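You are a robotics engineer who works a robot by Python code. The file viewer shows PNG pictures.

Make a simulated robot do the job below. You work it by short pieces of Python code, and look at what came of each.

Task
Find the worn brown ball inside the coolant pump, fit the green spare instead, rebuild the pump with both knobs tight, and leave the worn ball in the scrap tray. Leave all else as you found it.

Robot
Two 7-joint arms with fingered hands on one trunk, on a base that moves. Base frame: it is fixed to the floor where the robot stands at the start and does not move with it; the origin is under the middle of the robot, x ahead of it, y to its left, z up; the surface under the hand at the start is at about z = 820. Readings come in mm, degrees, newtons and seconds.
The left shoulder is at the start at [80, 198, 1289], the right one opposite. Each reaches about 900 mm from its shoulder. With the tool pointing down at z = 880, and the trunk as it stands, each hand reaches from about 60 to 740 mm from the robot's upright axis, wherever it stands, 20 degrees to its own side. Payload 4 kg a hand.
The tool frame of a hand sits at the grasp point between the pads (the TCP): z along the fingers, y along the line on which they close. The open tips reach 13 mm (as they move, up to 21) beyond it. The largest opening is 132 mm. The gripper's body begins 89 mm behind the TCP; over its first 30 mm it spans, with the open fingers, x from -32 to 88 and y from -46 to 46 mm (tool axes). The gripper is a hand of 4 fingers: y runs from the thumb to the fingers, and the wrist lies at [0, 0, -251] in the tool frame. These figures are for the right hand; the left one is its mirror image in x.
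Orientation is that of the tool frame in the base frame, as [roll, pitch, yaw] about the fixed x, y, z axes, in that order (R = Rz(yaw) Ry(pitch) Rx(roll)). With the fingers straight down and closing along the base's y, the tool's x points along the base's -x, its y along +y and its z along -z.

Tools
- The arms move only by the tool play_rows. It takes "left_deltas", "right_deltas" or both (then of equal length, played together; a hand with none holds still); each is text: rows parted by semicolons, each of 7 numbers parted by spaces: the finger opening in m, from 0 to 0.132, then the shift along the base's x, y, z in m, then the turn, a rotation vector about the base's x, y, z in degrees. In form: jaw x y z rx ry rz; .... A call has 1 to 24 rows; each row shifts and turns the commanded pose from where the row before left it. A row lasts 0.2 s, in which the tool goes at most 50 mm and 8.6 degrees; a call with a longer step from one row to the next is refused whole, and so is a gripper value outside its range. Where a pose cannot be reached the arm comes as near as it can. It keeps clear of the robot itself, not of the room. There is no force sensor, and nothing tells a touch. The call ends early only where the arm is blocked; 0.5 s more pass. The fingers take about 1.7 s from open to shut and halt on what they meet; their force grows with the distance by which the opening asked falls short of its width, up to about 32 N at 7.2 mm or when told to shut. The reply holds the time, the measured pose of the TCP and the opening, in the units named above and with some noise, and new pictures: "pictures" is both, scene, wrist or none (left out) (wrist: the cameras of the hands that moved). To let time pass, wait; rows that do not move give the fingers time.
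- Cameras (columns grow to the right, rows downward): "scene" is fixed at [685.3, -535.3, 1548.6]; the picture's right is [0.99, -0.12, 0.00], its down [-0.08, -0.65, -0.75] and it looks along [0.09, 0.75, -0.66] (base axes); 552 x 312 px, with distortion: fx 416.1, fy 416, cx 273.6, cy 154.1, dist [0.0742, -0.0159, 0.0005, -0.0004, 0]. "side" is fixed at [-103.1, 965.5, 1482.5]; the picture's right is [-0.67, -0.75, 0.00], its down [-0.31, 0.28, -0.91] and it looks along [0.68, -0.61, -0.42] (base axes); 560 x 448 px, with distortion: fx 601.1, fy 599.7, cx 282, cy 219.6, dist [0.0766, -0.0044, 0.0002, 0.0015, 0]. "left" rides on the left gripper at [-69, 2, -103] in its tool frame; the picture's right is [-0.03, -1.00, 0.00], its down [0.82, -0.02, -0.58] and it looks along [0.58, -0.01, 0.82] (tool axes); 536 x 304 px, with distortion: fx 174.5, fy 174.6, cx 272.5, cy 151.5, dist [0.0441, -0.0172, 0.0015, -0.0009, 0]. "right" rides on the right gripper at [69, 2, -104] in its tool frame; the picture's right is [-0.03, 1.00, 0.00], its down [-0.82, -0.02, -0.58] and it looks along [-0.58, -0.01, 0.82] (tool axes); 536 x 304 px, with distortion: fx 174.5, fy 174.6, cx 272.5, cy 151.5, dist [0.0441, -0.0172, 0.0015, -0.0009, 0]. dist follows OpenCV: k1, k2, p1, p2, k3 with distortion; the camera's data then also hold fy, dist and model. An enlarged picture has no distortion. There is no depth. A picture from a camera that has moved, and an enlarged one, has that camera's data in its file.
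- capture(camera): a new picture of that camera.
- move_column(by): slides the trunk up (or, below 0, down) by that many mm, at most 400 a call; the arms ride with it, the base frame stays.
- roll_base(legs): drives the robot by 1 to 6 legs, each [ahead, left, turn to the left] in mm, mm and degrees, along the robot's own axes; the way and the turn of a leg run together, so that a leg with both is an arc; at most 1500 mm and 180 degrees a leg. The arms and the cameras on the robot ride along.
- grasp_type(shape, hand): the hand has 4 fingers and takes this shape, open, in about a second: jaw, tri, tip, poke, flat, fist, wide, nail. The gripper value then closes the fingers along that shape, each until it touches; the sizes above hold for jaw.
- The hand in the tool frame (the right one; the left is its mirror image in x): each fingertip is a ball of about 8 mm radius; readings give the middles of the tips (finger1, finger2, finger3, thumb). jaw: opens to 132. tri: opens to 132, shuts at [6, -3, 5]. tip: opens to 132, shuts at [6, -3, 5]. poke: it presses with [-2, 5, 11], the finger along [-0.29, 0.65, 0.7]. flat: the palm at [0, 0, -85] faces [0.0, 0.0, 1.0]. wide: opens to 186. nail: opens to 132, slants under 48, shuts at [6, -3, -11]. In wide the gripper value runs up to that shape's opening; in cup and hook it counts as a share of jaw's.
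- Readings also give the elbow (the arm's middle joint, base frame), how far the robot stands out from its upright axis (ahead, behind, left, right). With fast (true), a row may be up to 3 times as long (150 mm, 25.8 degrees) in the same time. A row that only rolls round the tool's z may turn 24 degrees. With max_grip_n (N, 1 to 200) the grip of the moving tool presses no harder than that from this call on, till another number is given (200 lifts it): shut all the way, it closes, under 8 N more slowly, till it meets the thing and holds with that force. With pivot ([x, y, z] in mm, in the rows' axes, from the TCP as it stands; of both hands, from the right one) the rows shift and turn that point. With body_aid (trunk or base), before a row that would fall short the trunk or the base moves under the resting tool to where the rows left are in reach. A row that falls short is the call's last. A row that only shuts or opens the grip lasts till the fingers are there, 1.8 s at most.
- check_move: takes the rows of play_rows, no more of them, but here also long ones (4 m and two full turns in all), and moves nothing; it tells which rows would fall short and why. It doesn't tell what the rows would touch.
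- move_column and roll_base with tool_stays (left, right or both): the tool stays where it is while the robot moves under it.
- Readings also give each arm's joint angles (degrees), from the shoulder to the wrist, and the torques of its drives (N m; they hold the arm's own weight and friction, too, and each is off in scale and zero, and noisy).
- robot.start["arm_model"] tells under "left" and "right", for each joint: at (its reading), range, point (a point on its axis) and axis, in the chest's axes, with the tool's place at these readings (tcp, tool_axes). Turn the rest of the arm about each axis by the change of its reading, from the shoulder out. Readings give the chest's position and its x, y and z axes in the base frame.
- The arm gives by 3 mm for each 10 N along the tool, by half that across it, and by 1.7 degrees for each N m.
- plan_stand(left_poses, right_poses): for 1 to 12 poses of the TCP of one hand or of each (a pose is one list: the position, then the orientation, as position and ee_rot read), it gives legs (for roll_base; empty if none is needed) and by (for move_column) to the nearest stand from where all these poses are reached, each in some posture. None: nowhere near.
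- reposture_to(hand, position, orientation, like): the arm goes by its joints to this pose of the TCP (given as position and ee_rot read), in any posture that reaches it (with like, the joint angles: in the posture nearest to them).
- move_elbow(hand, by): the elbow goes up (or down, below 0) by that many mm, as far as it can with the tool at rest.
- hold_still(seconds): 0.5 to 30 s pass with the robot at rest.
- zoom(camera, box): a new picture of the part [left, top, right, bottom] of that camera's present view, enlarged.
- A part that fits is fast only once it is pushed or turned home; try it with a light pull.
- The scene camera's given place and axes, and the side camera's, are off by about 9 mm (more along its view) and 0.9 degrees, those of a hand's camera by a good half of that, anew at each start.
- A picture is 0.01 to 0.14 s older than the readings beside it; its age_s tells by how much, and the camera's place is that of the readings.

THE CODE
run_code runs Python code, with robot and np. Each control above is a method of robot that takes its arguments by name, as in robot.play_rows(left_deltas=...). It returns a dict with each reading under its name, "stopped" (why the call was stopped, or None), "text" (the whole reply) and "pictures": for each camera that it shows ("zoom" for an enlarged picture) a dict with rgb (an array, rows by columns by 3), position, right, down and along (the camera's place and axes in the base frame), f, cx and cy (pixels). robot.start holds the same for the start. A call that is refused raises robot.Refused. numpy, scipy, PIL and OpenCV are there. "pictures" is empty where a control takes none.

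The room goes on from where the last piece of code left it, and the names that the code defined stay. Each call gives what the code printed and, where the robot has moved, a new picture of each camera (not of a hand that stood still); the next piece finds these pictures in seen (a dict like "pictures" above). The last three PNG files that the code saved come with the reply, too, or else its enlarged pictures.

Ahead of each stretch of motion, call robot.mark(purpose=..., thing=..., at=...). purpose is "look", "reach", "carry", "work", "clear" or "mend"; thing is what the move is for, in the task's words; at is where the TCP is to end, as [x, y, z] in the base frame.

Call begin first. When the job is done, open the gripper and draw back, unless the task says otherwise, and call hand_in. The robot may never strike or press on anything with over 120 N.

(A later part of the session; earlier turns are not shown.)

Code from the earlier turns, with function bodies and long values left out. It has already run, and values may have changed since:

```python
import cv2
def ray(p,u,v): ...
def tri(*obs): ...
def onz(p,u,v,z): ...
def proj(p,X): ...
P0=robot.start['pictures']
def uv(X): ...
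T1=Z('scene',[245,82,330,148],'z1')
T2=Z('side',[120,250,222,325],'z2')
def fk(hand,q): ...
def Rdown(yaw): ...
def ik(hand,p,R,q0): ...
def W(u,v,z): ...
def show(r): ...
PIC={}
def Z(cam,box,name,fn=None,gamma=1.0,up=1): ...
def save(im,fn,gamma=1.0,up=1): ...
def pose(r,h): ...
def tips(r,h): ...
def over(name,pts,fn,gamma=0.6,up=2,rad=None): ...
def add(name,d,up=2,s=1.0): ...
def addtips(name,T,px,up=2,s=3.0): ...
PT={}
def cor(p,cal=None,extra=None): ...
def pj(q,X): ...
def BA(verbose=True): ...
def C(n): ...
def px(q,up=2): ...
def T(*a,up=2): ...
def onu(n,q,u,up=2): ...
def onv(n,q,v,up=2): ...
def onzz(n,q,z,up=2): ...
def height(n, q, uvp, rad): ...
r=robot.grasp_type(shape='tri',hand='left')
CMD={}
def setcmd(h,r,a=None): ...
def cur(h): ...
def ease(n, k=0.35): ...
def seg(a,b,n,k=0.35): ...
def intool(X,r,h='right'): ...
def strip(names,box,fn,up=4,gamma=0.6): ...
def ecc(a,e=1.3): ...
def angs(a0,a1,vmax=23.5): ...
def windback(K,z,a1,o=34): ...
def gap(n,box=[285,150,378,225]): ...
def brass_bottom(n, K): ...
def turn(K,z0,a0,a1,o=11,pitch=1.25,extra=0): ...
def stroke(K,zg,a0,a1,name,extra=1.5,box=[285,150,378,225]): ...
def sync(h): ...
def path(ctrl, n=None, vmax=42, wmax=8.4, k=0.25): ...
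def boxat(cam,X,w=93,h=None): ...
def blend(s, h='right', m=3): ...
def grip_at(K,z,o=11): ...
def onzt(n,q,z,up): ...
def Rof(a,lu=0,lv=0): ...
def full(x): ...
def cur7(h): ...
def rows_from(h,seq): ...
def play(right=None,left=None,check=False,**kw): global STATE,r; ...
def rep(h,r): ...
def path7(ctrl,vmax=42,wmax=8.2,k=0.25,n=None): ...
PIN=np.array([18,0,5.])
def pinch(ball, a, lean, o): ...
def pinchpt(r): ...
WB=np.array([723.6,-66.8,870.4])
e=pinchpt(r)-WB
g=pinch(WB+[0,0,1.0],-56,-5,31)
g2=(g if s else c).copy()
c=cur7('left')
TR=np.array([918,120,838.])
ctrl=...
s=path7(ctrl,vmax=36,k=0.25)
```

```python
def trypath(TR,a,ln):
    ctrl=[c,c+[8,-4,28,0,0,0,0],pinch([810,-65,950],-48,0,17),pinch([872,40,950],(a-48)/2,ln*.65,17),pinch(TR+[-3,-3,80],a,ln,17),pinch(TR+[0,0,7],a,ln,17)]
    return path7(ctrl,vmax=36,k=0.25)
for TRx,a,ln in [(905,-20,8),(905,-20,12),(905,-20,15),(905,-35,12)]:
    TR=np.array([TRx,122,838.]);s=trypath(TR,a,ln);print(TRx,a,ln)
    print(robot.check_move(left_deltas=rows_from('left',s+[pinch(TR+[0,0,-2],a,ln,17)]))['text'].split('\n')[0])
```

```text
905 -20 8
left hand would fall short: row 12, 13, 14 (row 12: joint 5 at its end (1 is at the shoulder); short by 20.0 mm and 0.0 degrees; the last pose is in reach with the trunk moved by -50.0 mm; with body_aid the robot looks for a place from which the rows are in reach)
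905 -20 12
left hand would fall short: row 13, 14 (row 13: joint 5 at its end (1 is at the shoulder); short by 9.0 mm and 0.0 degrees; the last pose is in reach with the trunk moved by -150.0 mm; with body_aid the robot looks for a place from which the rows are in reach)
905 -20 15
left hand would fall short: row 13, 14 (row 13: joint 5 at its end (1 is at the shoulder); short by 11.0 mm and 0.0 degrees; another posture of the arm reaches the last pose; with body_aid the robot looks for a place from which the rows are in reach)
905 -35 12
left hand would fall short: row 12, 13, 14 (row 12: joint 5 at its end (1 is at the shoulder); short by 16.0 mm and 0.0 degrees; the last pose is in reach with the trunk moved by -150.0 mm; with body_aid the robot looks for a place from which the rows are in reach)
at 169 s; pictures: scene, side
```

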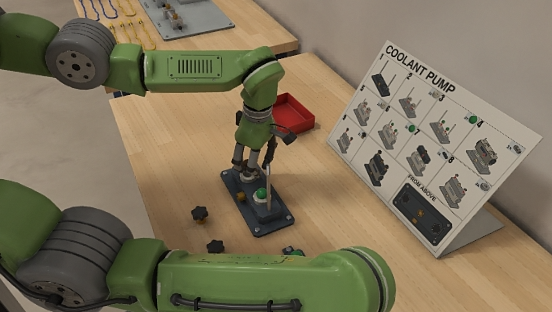

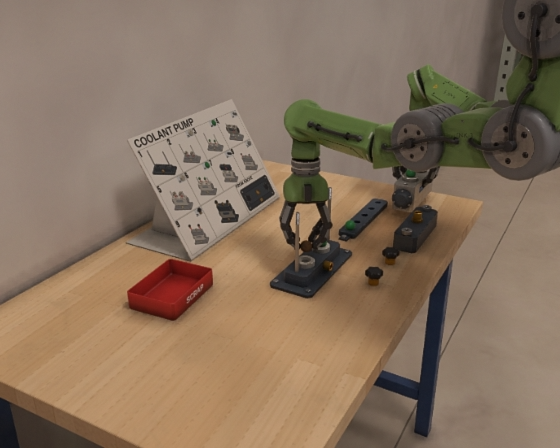

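```python
TR=np.array([905,124,838.]);aT,lT=-20,12
ctrl=[c,c+[8,-4,28,0,0,0,0],pinch([810,-65,950],-48,0,17),pinch([872,40,950],-32,8,17),pinch(TR+[-3,-6,100],aT,lT,17),pinch(TR+[0,0,66],aT,lT,17)]
s=path7(ctrl,vmax=36,k=0.25)
robot.mark(purpose='carry',thing='worn brown ball to the scrap tray',at=list(W(*pinch(TR,aT,lT,17)[:3])))
play(left=s);print(pinchpt(r),r['left_joint angles'],r['chest position'])
assert not r['stopped'] and r['left_opening']>14 and abs(r['left_fingertips'][1][1])>18.3
r=robot.move_column(by=-56,tool_stays='right');STATE=r
print(r['stopped'],pinchpt(r),r['left_joint angles'],r['chest position'],uv(np.array(r['right_position'])),r['right_ee_rot'],r['right_opening'])
Z('left',[170,40,380,220],'l_47','z1',0.6,2)
Z('side',[120,235,222,325],'sd_47','z2',0.6,2)
```

```text
t171.6 left uvz [920.61 117.32 914.1 ] a -20.0 err [ 0.08 -0.93  1.47] rot err [-0.08  0.24 -0.03] open 16.5 j7 -142.3 tq7 -0.12
[905.04 123.07 905.52] [4.9, 38.6, 25.5, 20.8, 159.6, 88.3, -142.3] [249.5, -32.8, 1395.9]
Traceback (most recent call last):
  File "code59", line 7, in <module>
    assert not r['stopped'] and r['left_opening']>14 and abs(r['left_fingertips'][1][1])>18.3
           ^^^^^^^^^^^^^^^^^^^^^^^^^^^^^^^^^^^^^^^^^^^^^^^^^^^^^^^^^^^^^^^^^^^^^^^^^^^^^^^^^^
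AssertionError
at 172 s; pictures: scene, left, side
```

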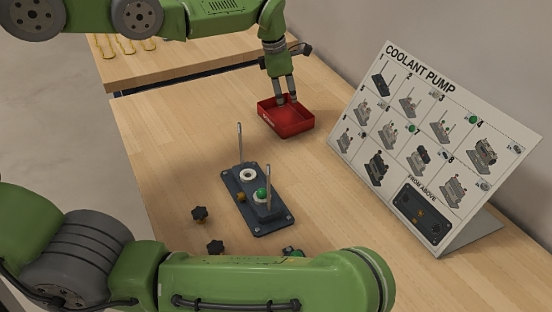

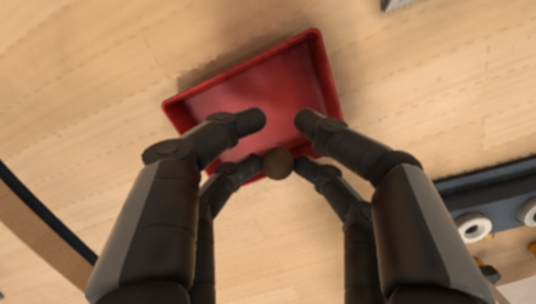

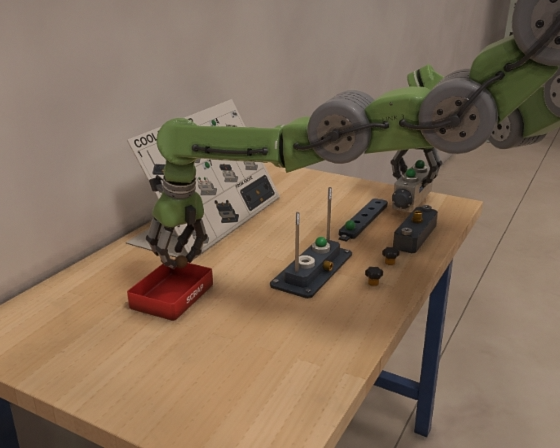

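```python
print(r['left_fingertips'])
r=robot.move_column(by=-56,tool_stays='right');STATE=r
print(r['stopped'],pinchpt(r),r['left_joint angles'],r['chest position'],uv(np.array(r['right_position'])),r['right_ee_rot'],r['right_opening'])
sync('left');sync('right');c=cur7('left')
TR=np.array([913,124,837.5]);g=pinch(TR,aT,lT,17)
s=[c+(g-c)*np.array([.7,.7,.4,1,1,1,1]),c+(g-c)*np.array([1,1,.8,1,1,1,1]),g]
print(robot.check_move(left_deltas=rows_from('left',s))['text'].split('\n')[0])
Z('left',[170,40,380,220],'l_47','z1',0.6,2)
Z('side',[120,235,222,325],'sd_47','z2',0.6,2)
Z('scene',[240,70,340,145],'sc_47','z3',0.6,2)
```

```text
[[-18.0, 16.1, 4.7], [17.8, 18.1, 5.6], [18.1, -17.6, 5.7], [-18.0, -15.9, 6.5]]
None [905.36 122.47 848.12] [4.9, 39.7, 21.1, 24.6, 159.3, 88.8, -142.4] [248.8, -34.1, 1345.7] [ 641.17 -550.24  901.5 ] [179.9, 0.0, -70.8] 46.6
every row is in reach
at 173 s; pictures: scene, left, side, z1.png, z2.png, z3.png
```

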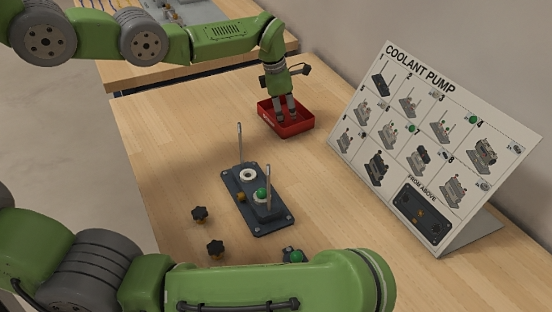

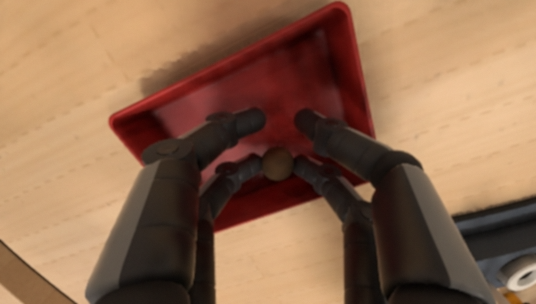

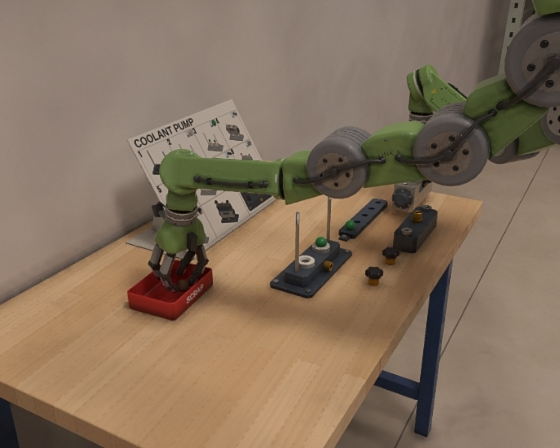

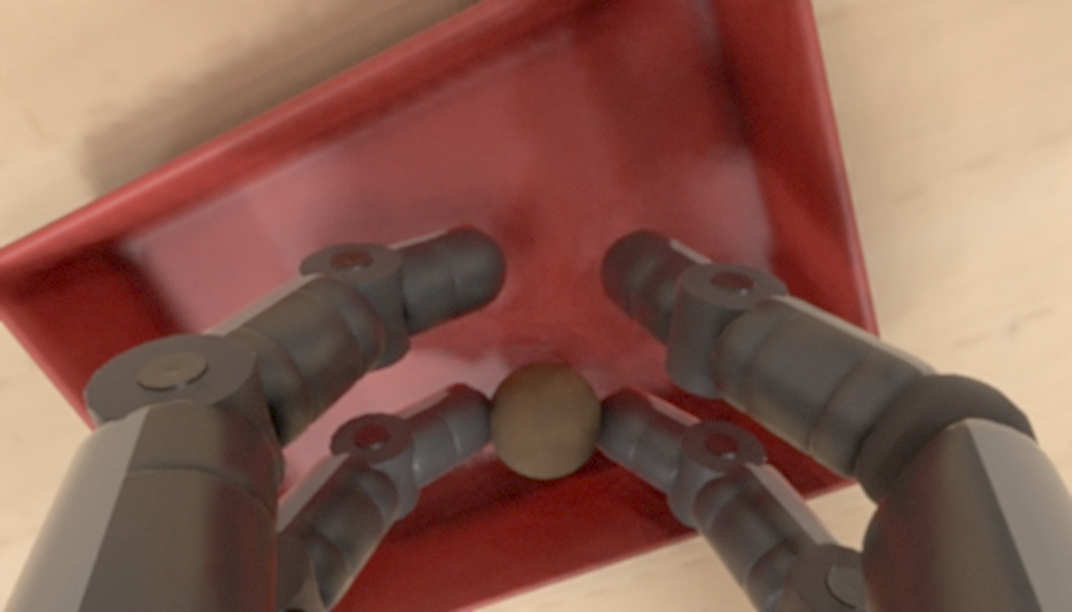

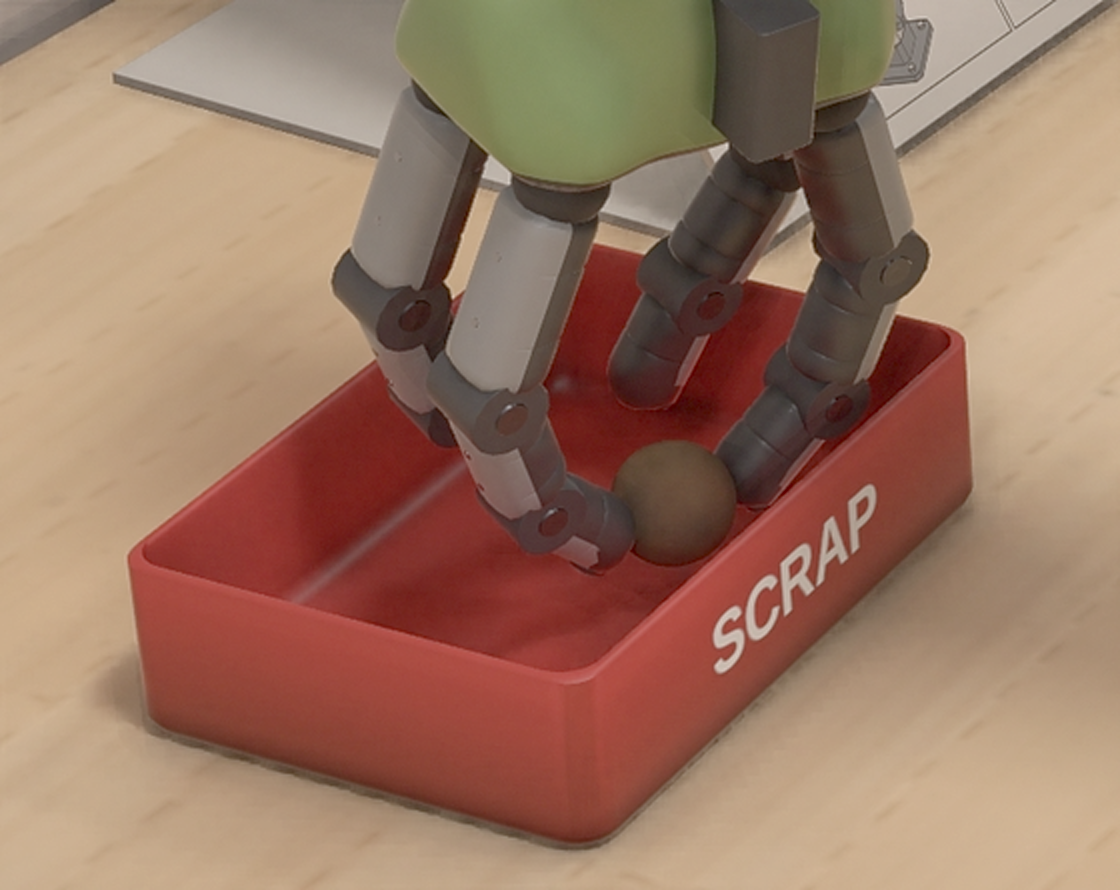

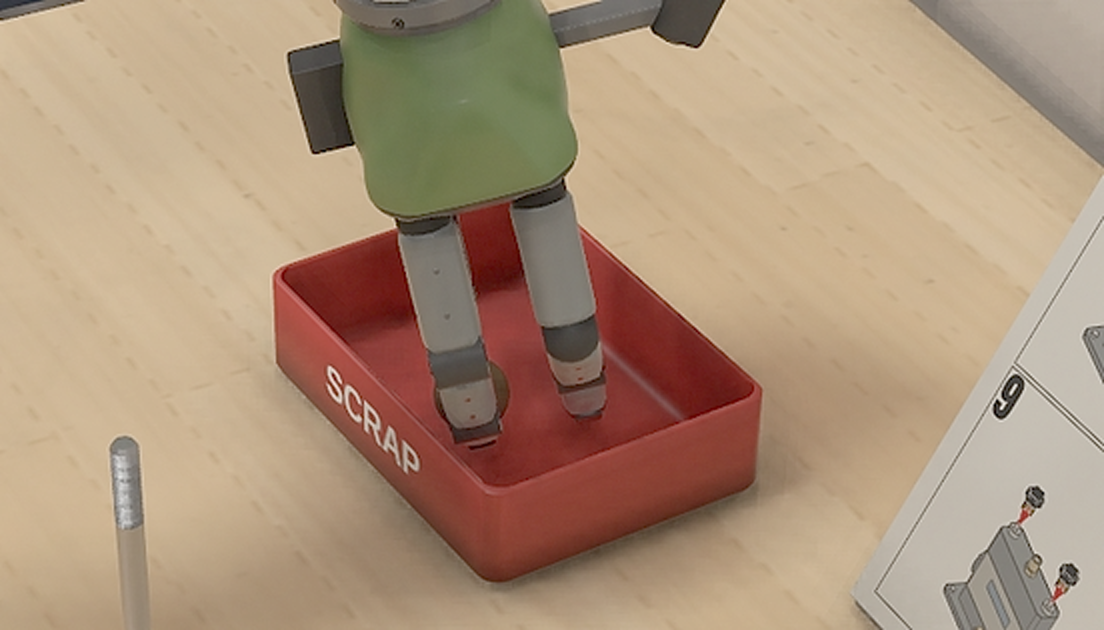

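```python
play(left=s);print(pinchpt(r))
robot.mark(purpose='clear',thing='worn brown ball',at=list(W(*pinch(TR+[0,0,70],aT,lT,17)[:3])))
c=cur7('left');c[4]=36;play(left=[c])
SP=uv(PT['ball']);aS,lS=-52,10
sync('left');c=cur7('left')
ctrl=[c,c+[-6,0,70,0,2,0,0],pinch([850,20,985],-30,10,42),pinch([795,-170,1000],-45,10,42),pinch(SP+[8,10,110],aS,lS,42),pinch(SP+[0,0,25],aS,lS,42)]
s=path7(ctrl,vmax=45,k=0.2);print(np.array(s).round())
txt=robot.check_move(left_deltas=rows_from('left',s+[pinch(SP,aS,lS,42)]))['text'];print(txt)
if txt.startswith('every'):
    robot.mark(purpose='reach',thing='green spare ball',at=list(W(*pinch(SP,aS,lS,42)[:3])))
    play(left=s);print(pinchpt(r)-SP,r['left_joint angles']);rep('right',r)
Z('left',[200,90,350,210],'l_48','z1',0.6,2)
Z('side',[120,245,222,325],'sd_48','z2',0.6,2)
Z('side',[305,175,398,250],'sd_48b','z3',0.6,2)
```

```text
t174.3 left uvz [927.32 119.52 846.8 ] a -20.0 err [-1.22  1.28  0.67] rot err [-0.05  0.34  0.17] open 16.5 j7 -141.6 tq7 -0.16
[911.72 125.23 838.25]
t175.4 left uvz [928.16 118.91 845.7 ] a -20.0 err [-0.37  0.67 -0.43] rot err [-0.08  0.24 -0.03] open 34.8 j7 -141.7 tq7 -0.13
[[ 927.  118.  859.  -20.   36.   -4.  -11.]
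 [ 922.  112.  886.  -21.   37.   -4.  -11.]
 [ 910.   93.  920.  -22.   39.   -4.  -11.]
 [ 894.   62.  948.  -25.   40.   -5.  -10.]
 [ 878.   26.  968.  -28.   41.   -5.   -9.]
 [ 862.  -13.  983.  -32.   41.   -5.   -9.]
 [ 847.  -54.  992.  -35.   42.   -6.   -8.]
 [ 832.  -95.  997.  -38.   42.   -6.   -8.]
 [ 817. -137.  998.  -41.   42.   -7.   -7.]
 [ 801. -179.  994.  -44.   42.   -7.   -7.]
 [ 784. -219.  987.  -47.   42.   -7.   -7.]
 [ 767. -258.  973.  -49.   42.   -8.   -7.]
 [ 750. -291.  949.  -51.   42.   -8.   -6.]
 [ 738. -313.  916.  -52.   42.   -8.   -6.]
 [ 734. -321.  890.  -52.   42.   -8.   -6.]
 [ 732. -323.  877.  -52.   42.   -8.   -6.]]
every row is in reach
left fingertips at the last pose, as now bent (base frame): [[827.0, -51.0, 850.0], [793.0, -37.0, 846.0], [772.0, -69.0, 846.0], [798.0, -94.0, 850.0]]
t179.9 left uvz [ 730.24 -321.31  876.5 ] a -52.0 err [-1.84  1.69 -0.05] rot err [-0.11 -0.02  0.1 ] open 41.8 j7 -131.5 tq7 -0.19
[-1.86  1.66 24.93] [-42.8, 26.7, 33.3, 35.0, 150.0, 102.2, -131.5]
t179.9 right uvz [ 641.59 -549.64  901.8 ] a 90.1 err [0.42 0.59 0.3 ] rot err [0.  0.1 0.2] open 46.6 j7 -88.9 tq7 0.01
at 180 s; pictures: scene, left, side, z1.png, z2.png, z3.png
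```

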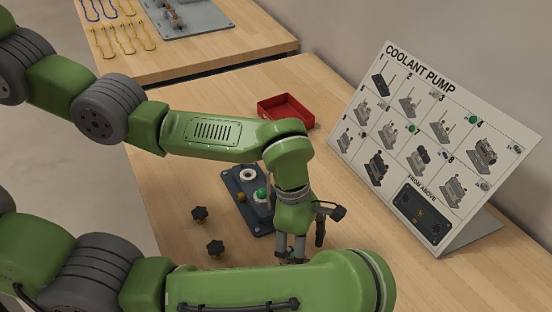

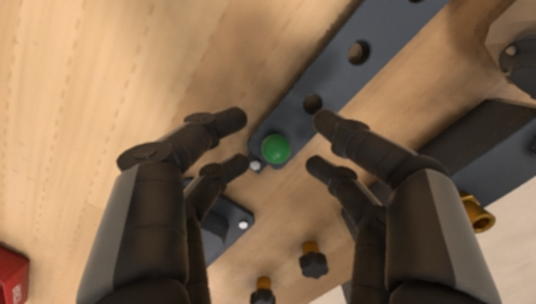

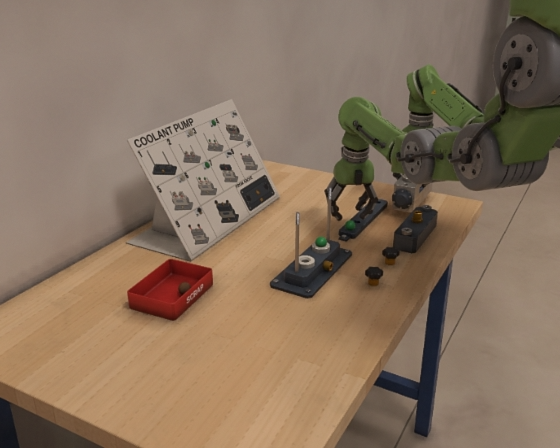

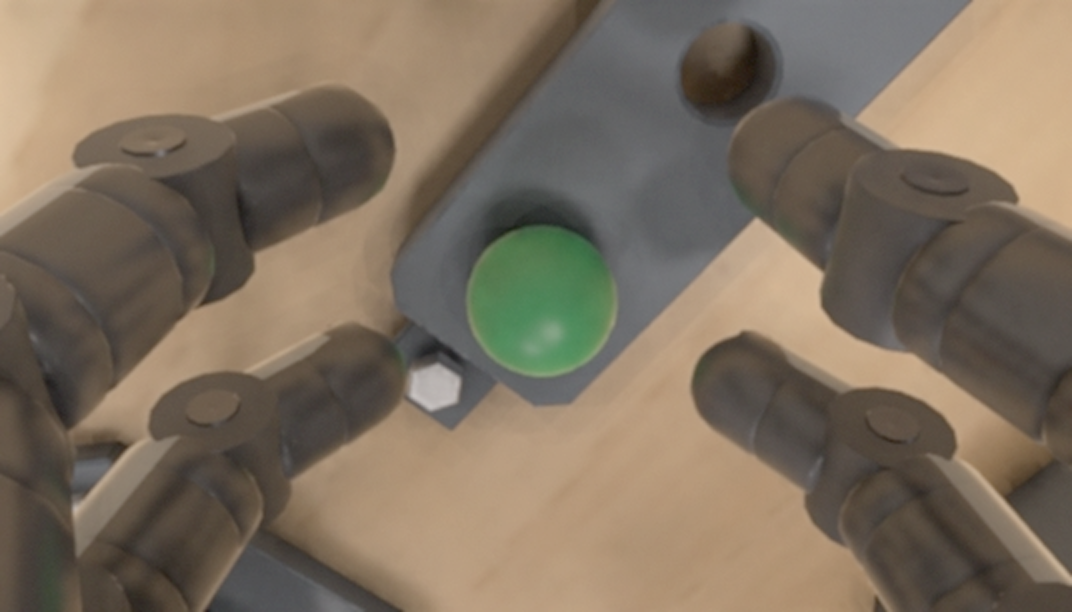

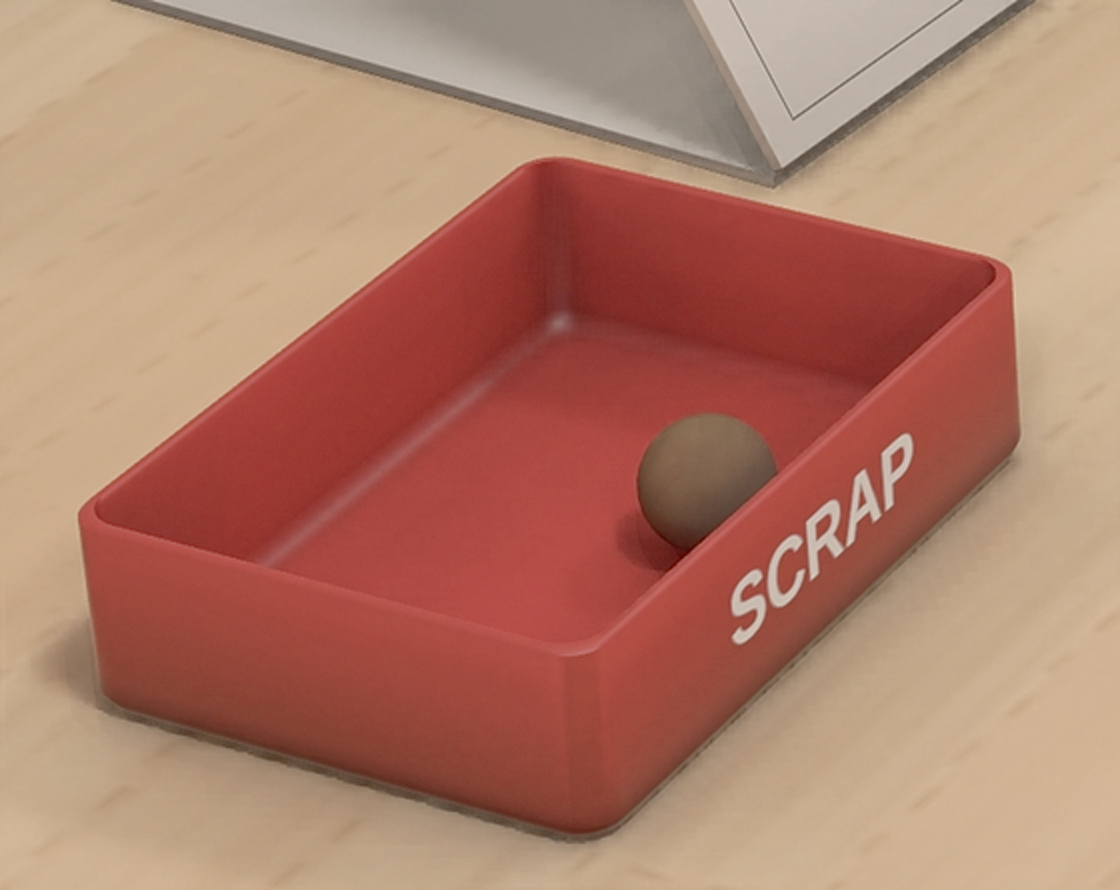

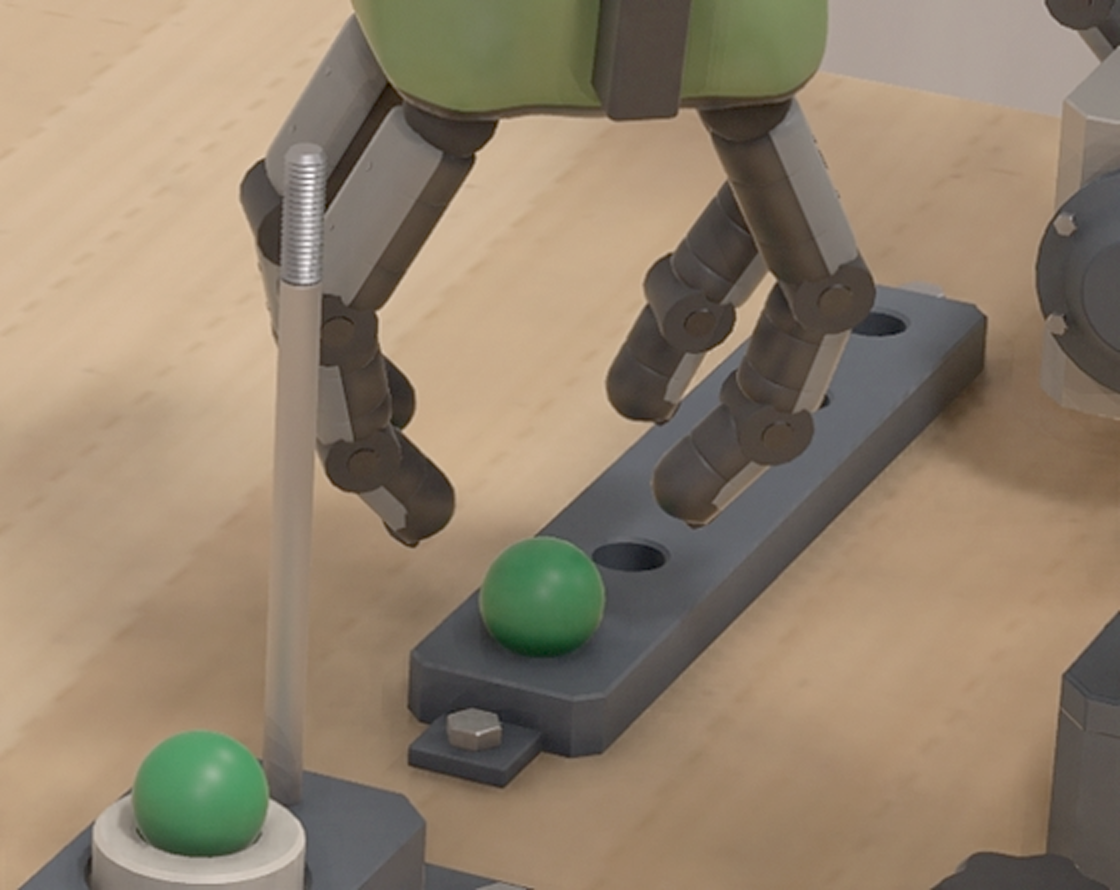

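```python
m=onzz('l_48',(542,300),843.5);print(m,SP)
SP=np.r_[(m[:2]+SP[:2])/2,843.6]
sync('left');c=cur7('left');g=pinch(SP+[0,0,1.5],aS,lS,36)
play(left=[c+(g-c)*t for t in (.3,.65,.9,1)]);e=pinchpt(r)-SP;print(e)
sync('left');c=cur7('left');g=pinch(SP+[0,0,1.2],aS,lS,31)
s=[g] if np.linalg.norm(e-[0,0,1.2])>1.8 else []
g2=(g if s else c).copy();g2[4]=19;s.append(g2)
play(left=s);print(pinchpt(r)-SP,r['left_fingertips']);GS=r
Z('left',[200,90,350,210],'l_49','z1',0.6,2)
robot.mark(purpose='carry',thing='green spare ball to the empty seat',at=list(W(*pinch(WB+[0,0,1],-56,-5,19)[:3])))
c=cur7('left');play(left=[c+[0,0,d,0,0,0,0] for d in (3,10,20)]);print(pinchpt(r)-SP,r['left_fingertips'])
Z('left',[200,90,350,210],'l_50','z2',0.6,2)
Z('side',[305,175,398,250],'sd_50','z3',0.6,2)
```

```text
[ 721.94 -310.23  843.5 ] [ 721.78 -309.66  843.5 ]
t180.9 left uvz [ 733.9  -323.87  852.8 ] a -52.0 err [ 1.74 -0.58 -0.35] rot err [-0.03  0.04  0.1 ] open 34.2 j7 -129.2 tq7 -0.12
[ 1.71 -0.6   1.15]
t182.4 left uvz [ 733.29 -322.28  855.6 ] a -52.0 err [1.13 1.01 2.75] rot err [-0.05 -0.1   0.11] open 18.4 j7 -129.4 tq7 -0.09
[1.12 0.98 3.92] [[-17.5, 15.4, 4.8], [18.6, 20.4, 6.1], [18.0, -18.6, 6.7], [-18.0, -17.1, 5.4]]
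t183.5 left uvz [ 731.84 -322.19  874.8 ] a -52.0 err [-0.33  1.1   1.95] rot err [-0.19 -0.08  0.1 ] open 19.0 j7 -131.1 tq7 -0.14
[-0.34  1.05 23.09] [[-18.1, 16.8, 5.2], [17.9, 18.9, 4.6], [18.0, -18.6, 6.7], [-18.0, -17.1, 5.4]]
at 183 s; pictures: scene, left, side, z1.png, z2.png, z3.png
```

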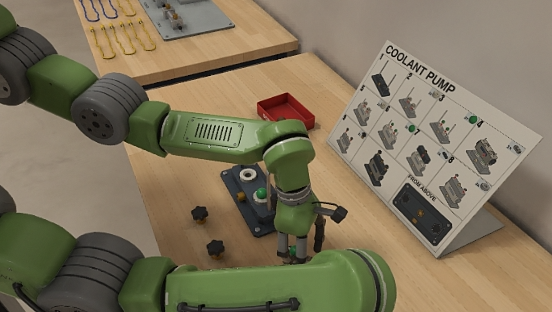

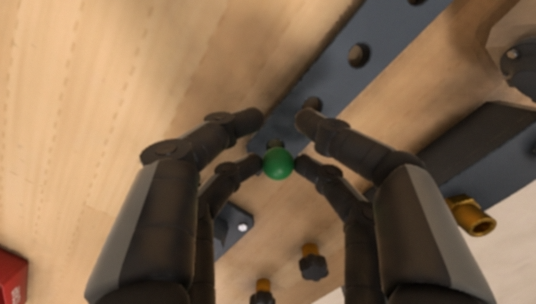

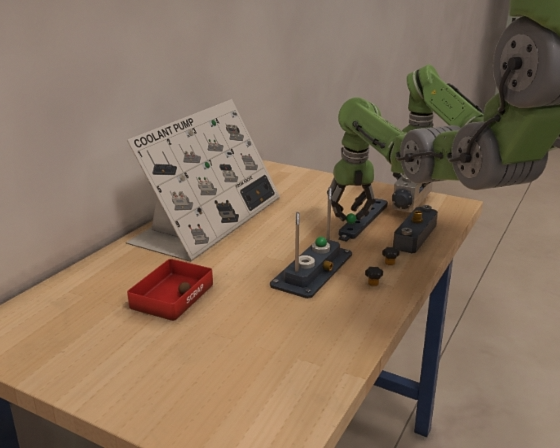

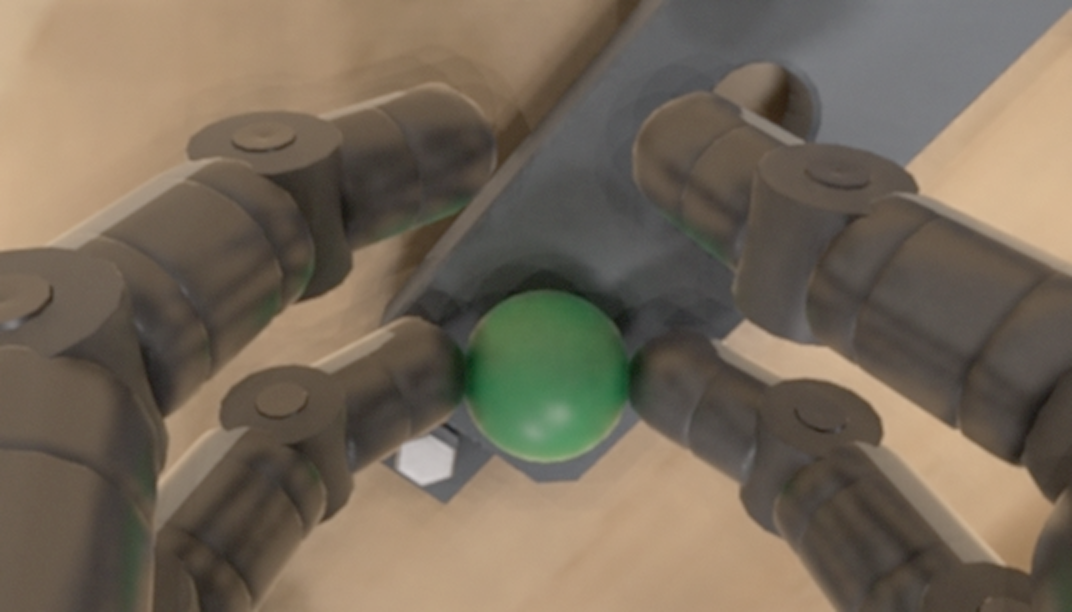

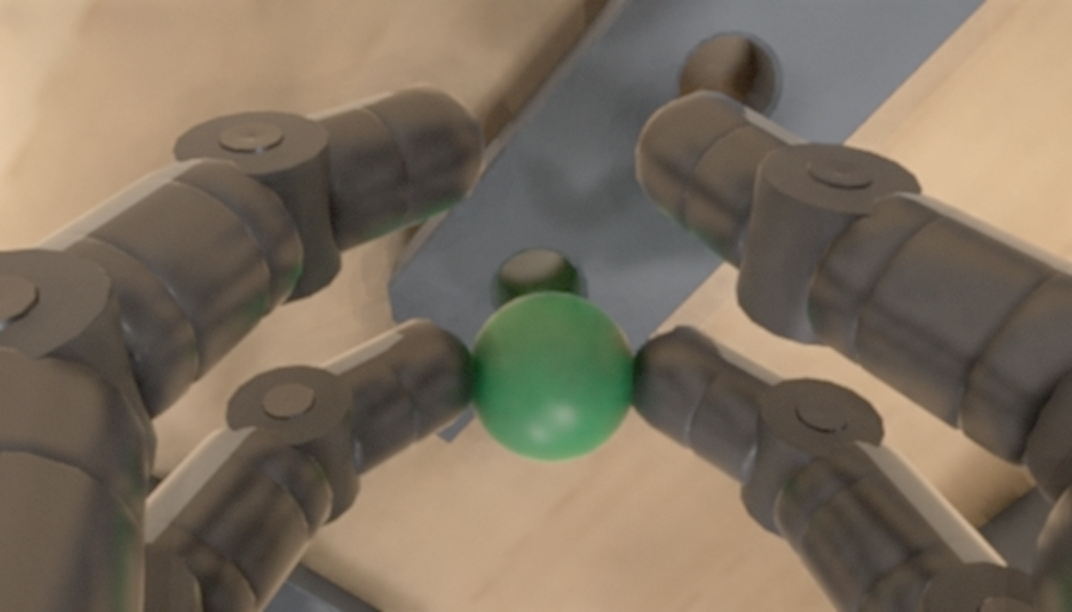

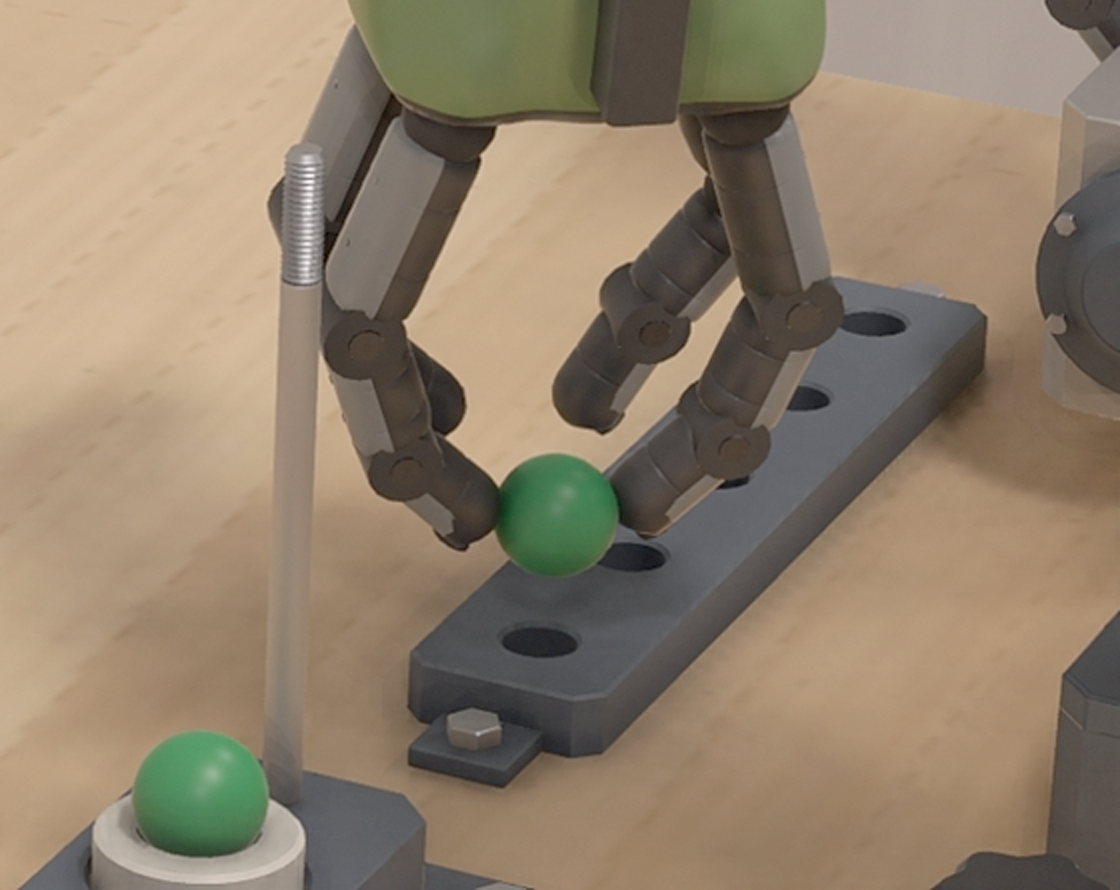

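```python
def ballin(n,color,R=12.9):
    p=C(n);im=PIC[n]['rgb'].astype(float)
    if color=='g': m=(im[...,1]>im[...,0]*1.22)&(im[...,1]>im[...,2]*1.15)
    else: m=(im[...,0]>im[...,2]*1.9)&(im[...,1]>im[...,0]*.5)&(im[...,0]<110)
    m=cv2.morphologyEx(m.astype(np.uint8),cv2.MORPH_OPEN,np.ones((7,7),np.uint8))
    nl,lab,st,cen=cv2.connectedComponentsWithStats(m);q=pj(p,(lambda P,Rr:P+Rr@PIN)(*pose(p['state'],'left')))
    k=lab[int(q[1]),int(q[0])];mm=(lab==k).astype(np.uint8)
    cs=max(cv2.findContours(mm,cv2.RETR_EXTERNAL,cv2.CHAIN_APPROX_NONE)[0],key=len)[:,0,:]
    (x,y),(a,b),_=cv2.fitEllipse(cs);return x,y,a,b
def ball3d(n,x,y,dia,up=2,R=12.9):
    p=C(n);o,d=ray(p,*px((x,y),up));X=o+d*(R*p['f']/(dia/2/up))/(d@p['along']);return intool(X,p['state'],'left')
print('worn grasp',ball3d('l_45',548,374,171,R=12.85),'lifted',ball3d('l_46',551,375,169,R=12.85),'at tray',ball3d('l_47',546,421,117,R=12.85))
print('spare grasp',ball3d('l_49',547,375,170),'lifted',ball3d('l_50',553,376,167))
for n in('l_49','l_50'): print(ballin(n,'g'))
a=PIC['l_47'];print(a['f'],PIC['l_46']['f'])
im=np.concatenate([cv2.resize(PIC['l_46']['rgb'][120:260,190:360],None,fx=4,fy=4),cv2.resize(PIC['l_50']['rgb'][120:260,190:360],None,fx=4,fy=4)],1);save(im,'z1',0.5)
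st=PIC['sd_50']['state'];print('side view of spare in hand',onu('sd_50',(557,514),pinchpt(st)[0])-pinchpt(st))
```

```text
worn grasp [17.31 -1.    6.48] lifted [18.93 -0.11  8.94] at tray [17.74 -0.12  5.36]
spare grasp [19.22 -1.43  8.65] lifted [21.01 -3.06  9.3 ]
(272.83160400390625, 185.8338623046875, 84.57839965820312, 90.88712310791016)
(275.27374267578125, 185.71449279785156, 85.37456512451172, 88.88761901855469)
300.1 447.6
side view of spare in hand [ 0.   -5.72 -6.21]
at 183 s; pictures: z1.png
```

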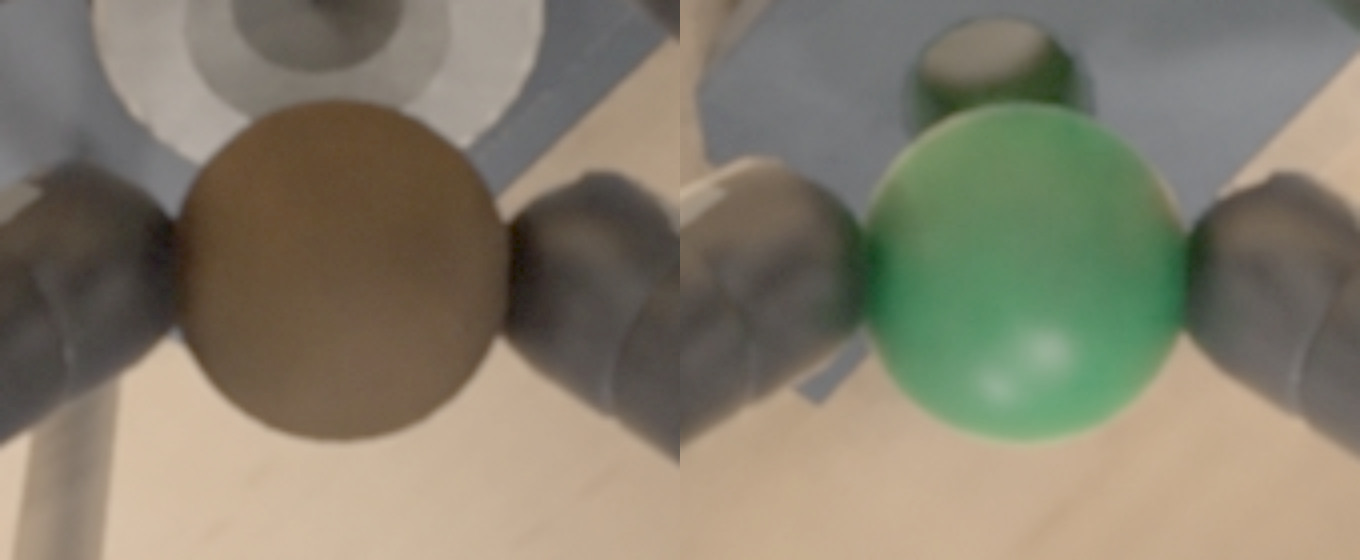

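```python
def Rcam(p):
    R=np.stack([p['right'],p['down'],p['along']],1).astype(float);u_,s_,vt=np.linalg.svd(R);return u_@vt
MOUNT={}
for h in('left','right'):
    p,R=pose(robot.start,h);q=P0[h];MOUNT[h]=(R.T@(q['position']-p),R.T@Rcam(q))
def nowpose(h,q=None):
    if q is None: q=robot.capture(camera=h)['pictures'][h]
    R=Rcam(q)@MOUNT[h][1].T;return q['position']-R@MOUNT[h][0],R
print(MOUNT['left'][0],MOUNT['right'][0])
for n in('l_49','l_50'): print(n,uv(nowpose('left',PIC[n])[0]),uv(np.array(PIC[n]['state']['left_position'])))
def sync(h): CMD[h]['p']=uv(nowpose(h)[0])
def pinchnow(): p,R=nowpose('left');return uv(p+R@PIN)
sync('left');c=cur7('left')
ctrl=[c,c+[6,2,50,0,0,0,0],pinch([790,-230,965],-50,6,19),pinch([815,-110,965],-50,0,19),pinch([775,-70,945],-53,-4,19),pinch(WB+[2,-2,60],-56,-5,19),pinch(WB+[0,-1,20],-56,-5,19)]
s=path7(ctrl,vmax=34,k=0.25);print(np.array(s).round())
txt=robot.check_move(left_deltas=rows_from('left',s))['text'];print(txt)
if txt.startswith('every'):
    play(left=s);print(pinchpt(r)-WB,pinchnow()-WB,r['left_fingertips'],r['left_joint angles'])
Z('left',[200,90,350,210],'l_51','z1',0.6,2)
Z('side',[265,215,358,290],'sd_51','z2',0.6,2)
Z('scene',[205,140,297,192],'sc_51','z3',0.6,2)
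```

```text
[ -71.39    2.48 -103.58] [  68.3     0.08 -101.8 ]
l_49 [ 731.1  -323.29  854.89] [ 733.29 -322.28  855.6 ]
l_50 [ 728.97 -323.34  875.18] [ 731.84 -322.19  874.8 ]
[[ 730. -323.  884.  -52.   19.   -8.   -6.]
 [ 735. -319.  901.  -52.   19.   -8.   -6.]
 [ 745. -307.  922.  -52.   19.   -7.   -6.]
 [ 761. -287.  940.  -51.   19.   -6.   -5.]
 [ 778. -262.  953.  -51.   19.   -5.   -4.]
 [ 793. -235.  962.  -50.   19.   -4.   -4.]
 [ 805. -206.  967.  -50.   19.   -3.   -3.]
 [ 813. -175.  969.  -50.   19.   -2.   -2.]
 [ 816. -143.  968.  -50.   19.   -1.   -0.]
 [ 808. -113.  961.  -51.   19.    1.    1.]
 [ 786.  -93.  951.  -53.   19.    3.    2.]
 [ 757.  -86.  939.  -55.   19.    4.    3.]
 [ 740.  -84.  920.  -56.   19.    4.    3.]
 [ 735.  -83.  903.  -56.   19.    4.    3.]
 [ 734.  -83.  894.  -56.   19.    4.    3.]]
every row is in reach
left fingertips at the last pose, as now bent (base frame): [[747.0, 168.0, 886.0], [720.0, 191.0, 888.0], [697.0, 161.0, 888.0], [727.0, 141.0, 886.0]]
t187.0 left uvz [737.86 -82.62 893.4 ] a -56.0 err [ 4.07  0.46 -0.41] rot err [-0.07 -0.08  0.3 ] open 18.7 j7 -168.8 tq7 -0.19
[ 3.99 -0.59 19.56] [ 1.25 -1.45 18.14] [[-18.1, 16.8, 5.2], [17.4, 17.9, 6.6], [18.1, -17.9, 5.8], [-18.0, -17.1, 5.4]] [-22.7, 3.0, 63.1, 31.2, 132.6, 126.5, -168.8]
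at 187 s; pictures: scene, left, side, z1.png, z2.png, z3.png
```

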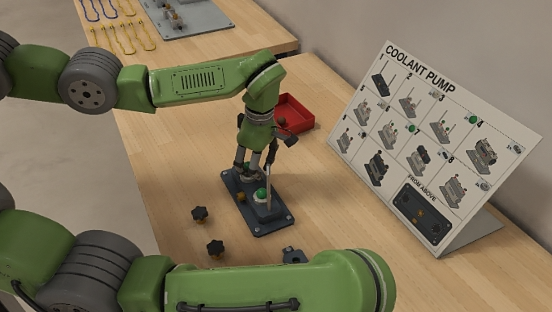

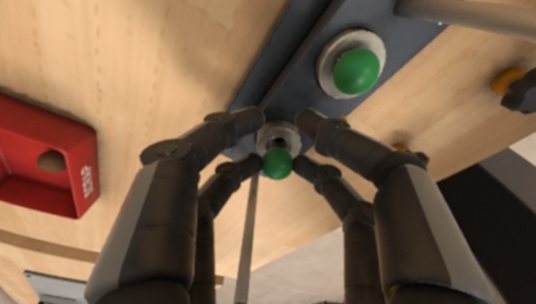

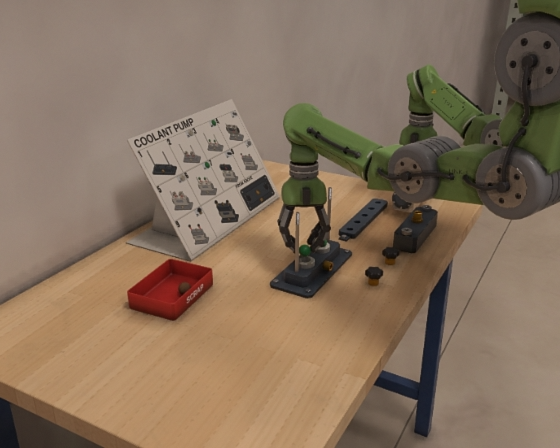

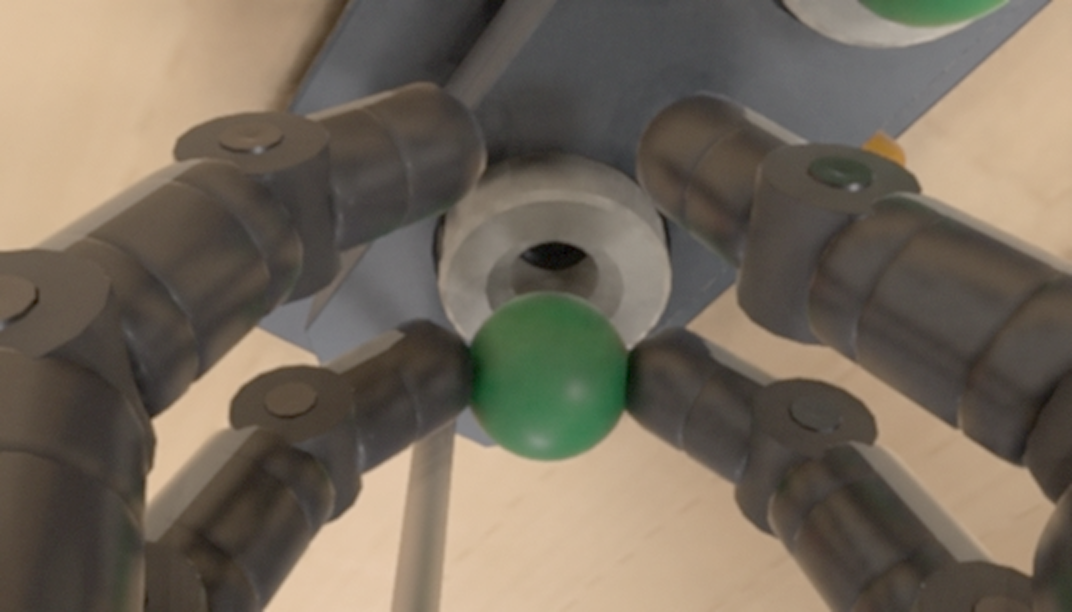

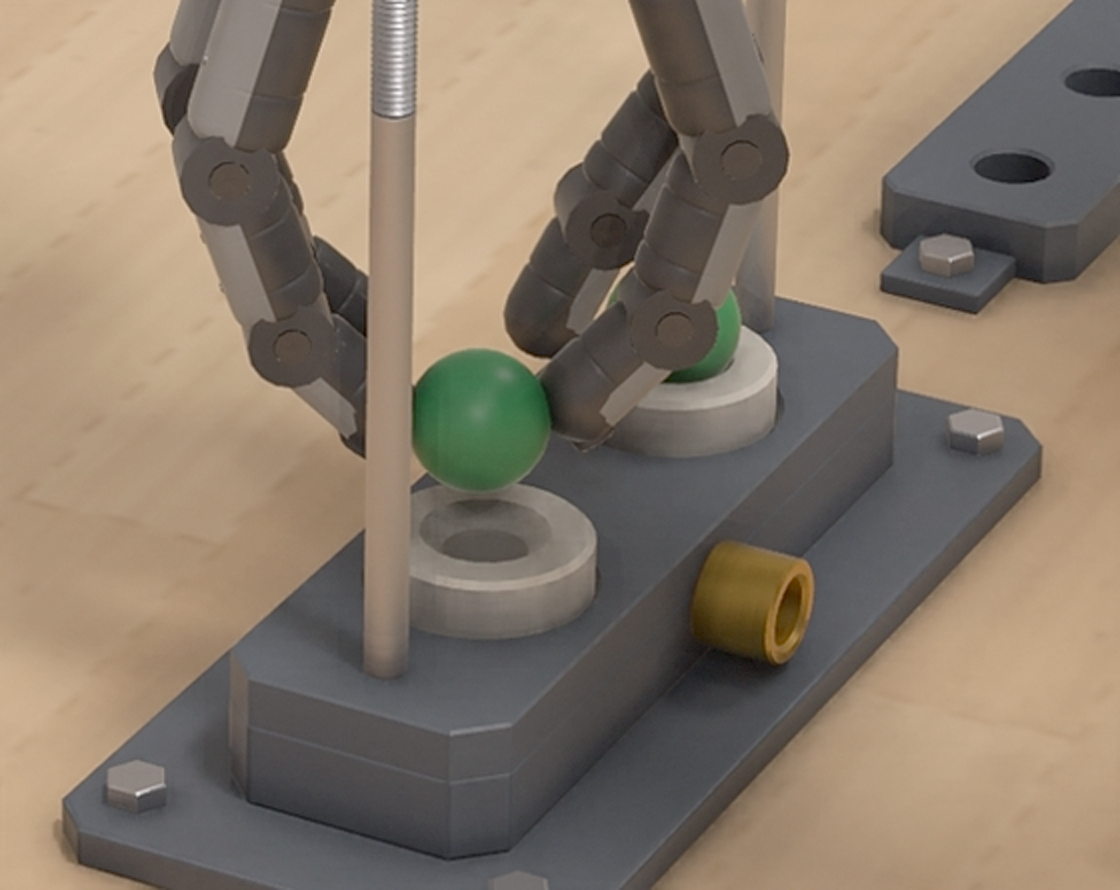

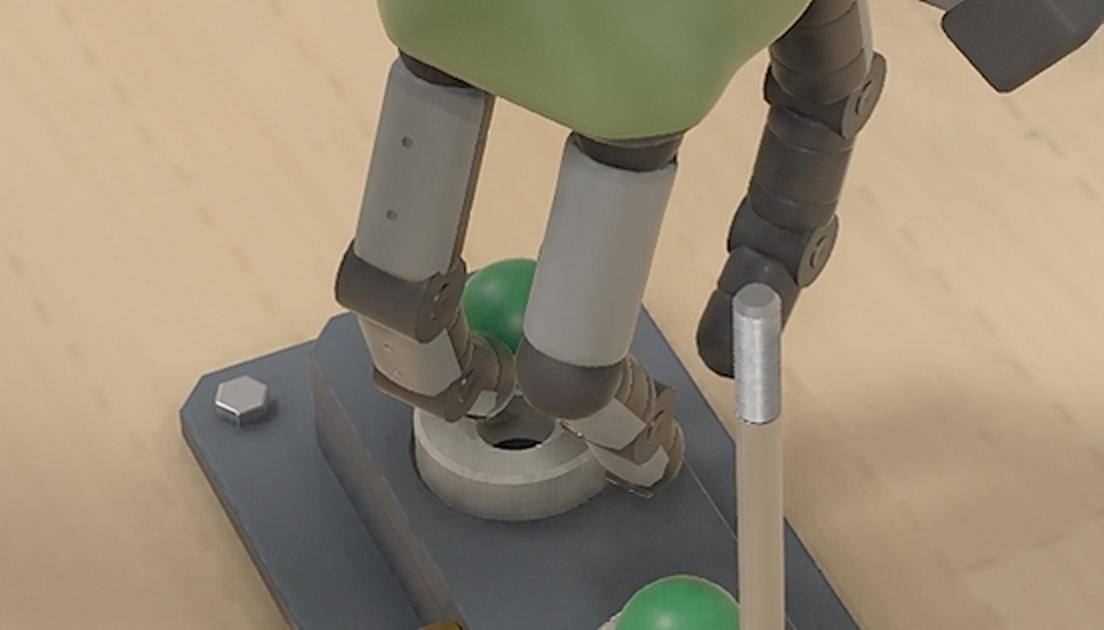

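```python
B,e=T(('sd_51',(480,420)),('sc_51',(520,315)));print(B,e,B-WB)
for h,nom in(('right',[69,2,-104]),('left',[-69,2,-103])):
    D=[];seen_t=set()
    for n,p in PIC.items():
        if p.get('cam')==h and p['state']['time'] not in seen_t and 'right_position' in p['state']:
            seen_t.add(p['state']['time']);P_,R=pose(p['state'],h);D.append(R.T@(p['position']-P_));
            if h=='left' or len(D)%3==0: print(h,n,p['state']['time'],D[-1])
    D=np.array(D);print(h,D.mean(0),D.std(0))
for i in range(3): print(robot.capture(camera='left')['pictures']['left']['position'])
```

```text
[724.85 -65.98 886.44] [1.0, 1.0] [ 1.25  0.82 16.04]
right r_1a 8.9 [  68.42    2.34 -103.67]
right r_4 15.9 [  69.06    0.13 -105.38]
right r_7 25.4 [  69.27   -0.54 -103.71]
right r_10 37.6 [  69.49    2.67 -101.64]
right r_17 71.8 [  68.65    2.36 -104.08]
right r_20 82.5 [  69.12    1.42 -101.17]
right r_23 113.4 [  68.5     0.99 -103.31]
right r_29 133.9 [  70.53    2.56 -103.37]
right r_32 138.6 [  68.84    1.77 -102.95]
right r_35 146.0 [  69.69    0.99 -102.6 ]
right r_39 154.1 [  70.38    2.92 -103.47]
right r_42 163.0 [  70.73    1.22 -102.9 ]
right [  69.31    1.48 -103.61] [0.87 0.9  0.97]
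left l_0 4.1 [ -68.51    0.09 -104.08]
left l_42 163.0 [ -69.95    1.65 -103.89]
left l_43 164.6 [ -69.74    0.38 -101.67]
left l_44 165.6 [ -69.74    2.52 -102.71]
left l_45 167.1 [ -71.53    0.81 -104.29]
left l_46 168.6 [ -70.97    1.96 -103.04]
left l_47 173.2 [ -69.8     2.31 -103.  ]
left l_48 179.9 [ -71.08    1.31 -103.03]
left l_49 182.4 [ -70.47    0.61 -103.14]
left l_50 183.5 [ -70.51   -0.15 -104.16]
left l_51 187.0 [ -70.33    0.01 -102.38]
left [ -70.24    1.04 -103.22] [0.79 0.91 0.78]
[786.9 118.8 989.4]
[786.9 118.8 989.4]
[786.9 118.8 989.4]
at 187 s; pictures: none, as the robot has not moved
```

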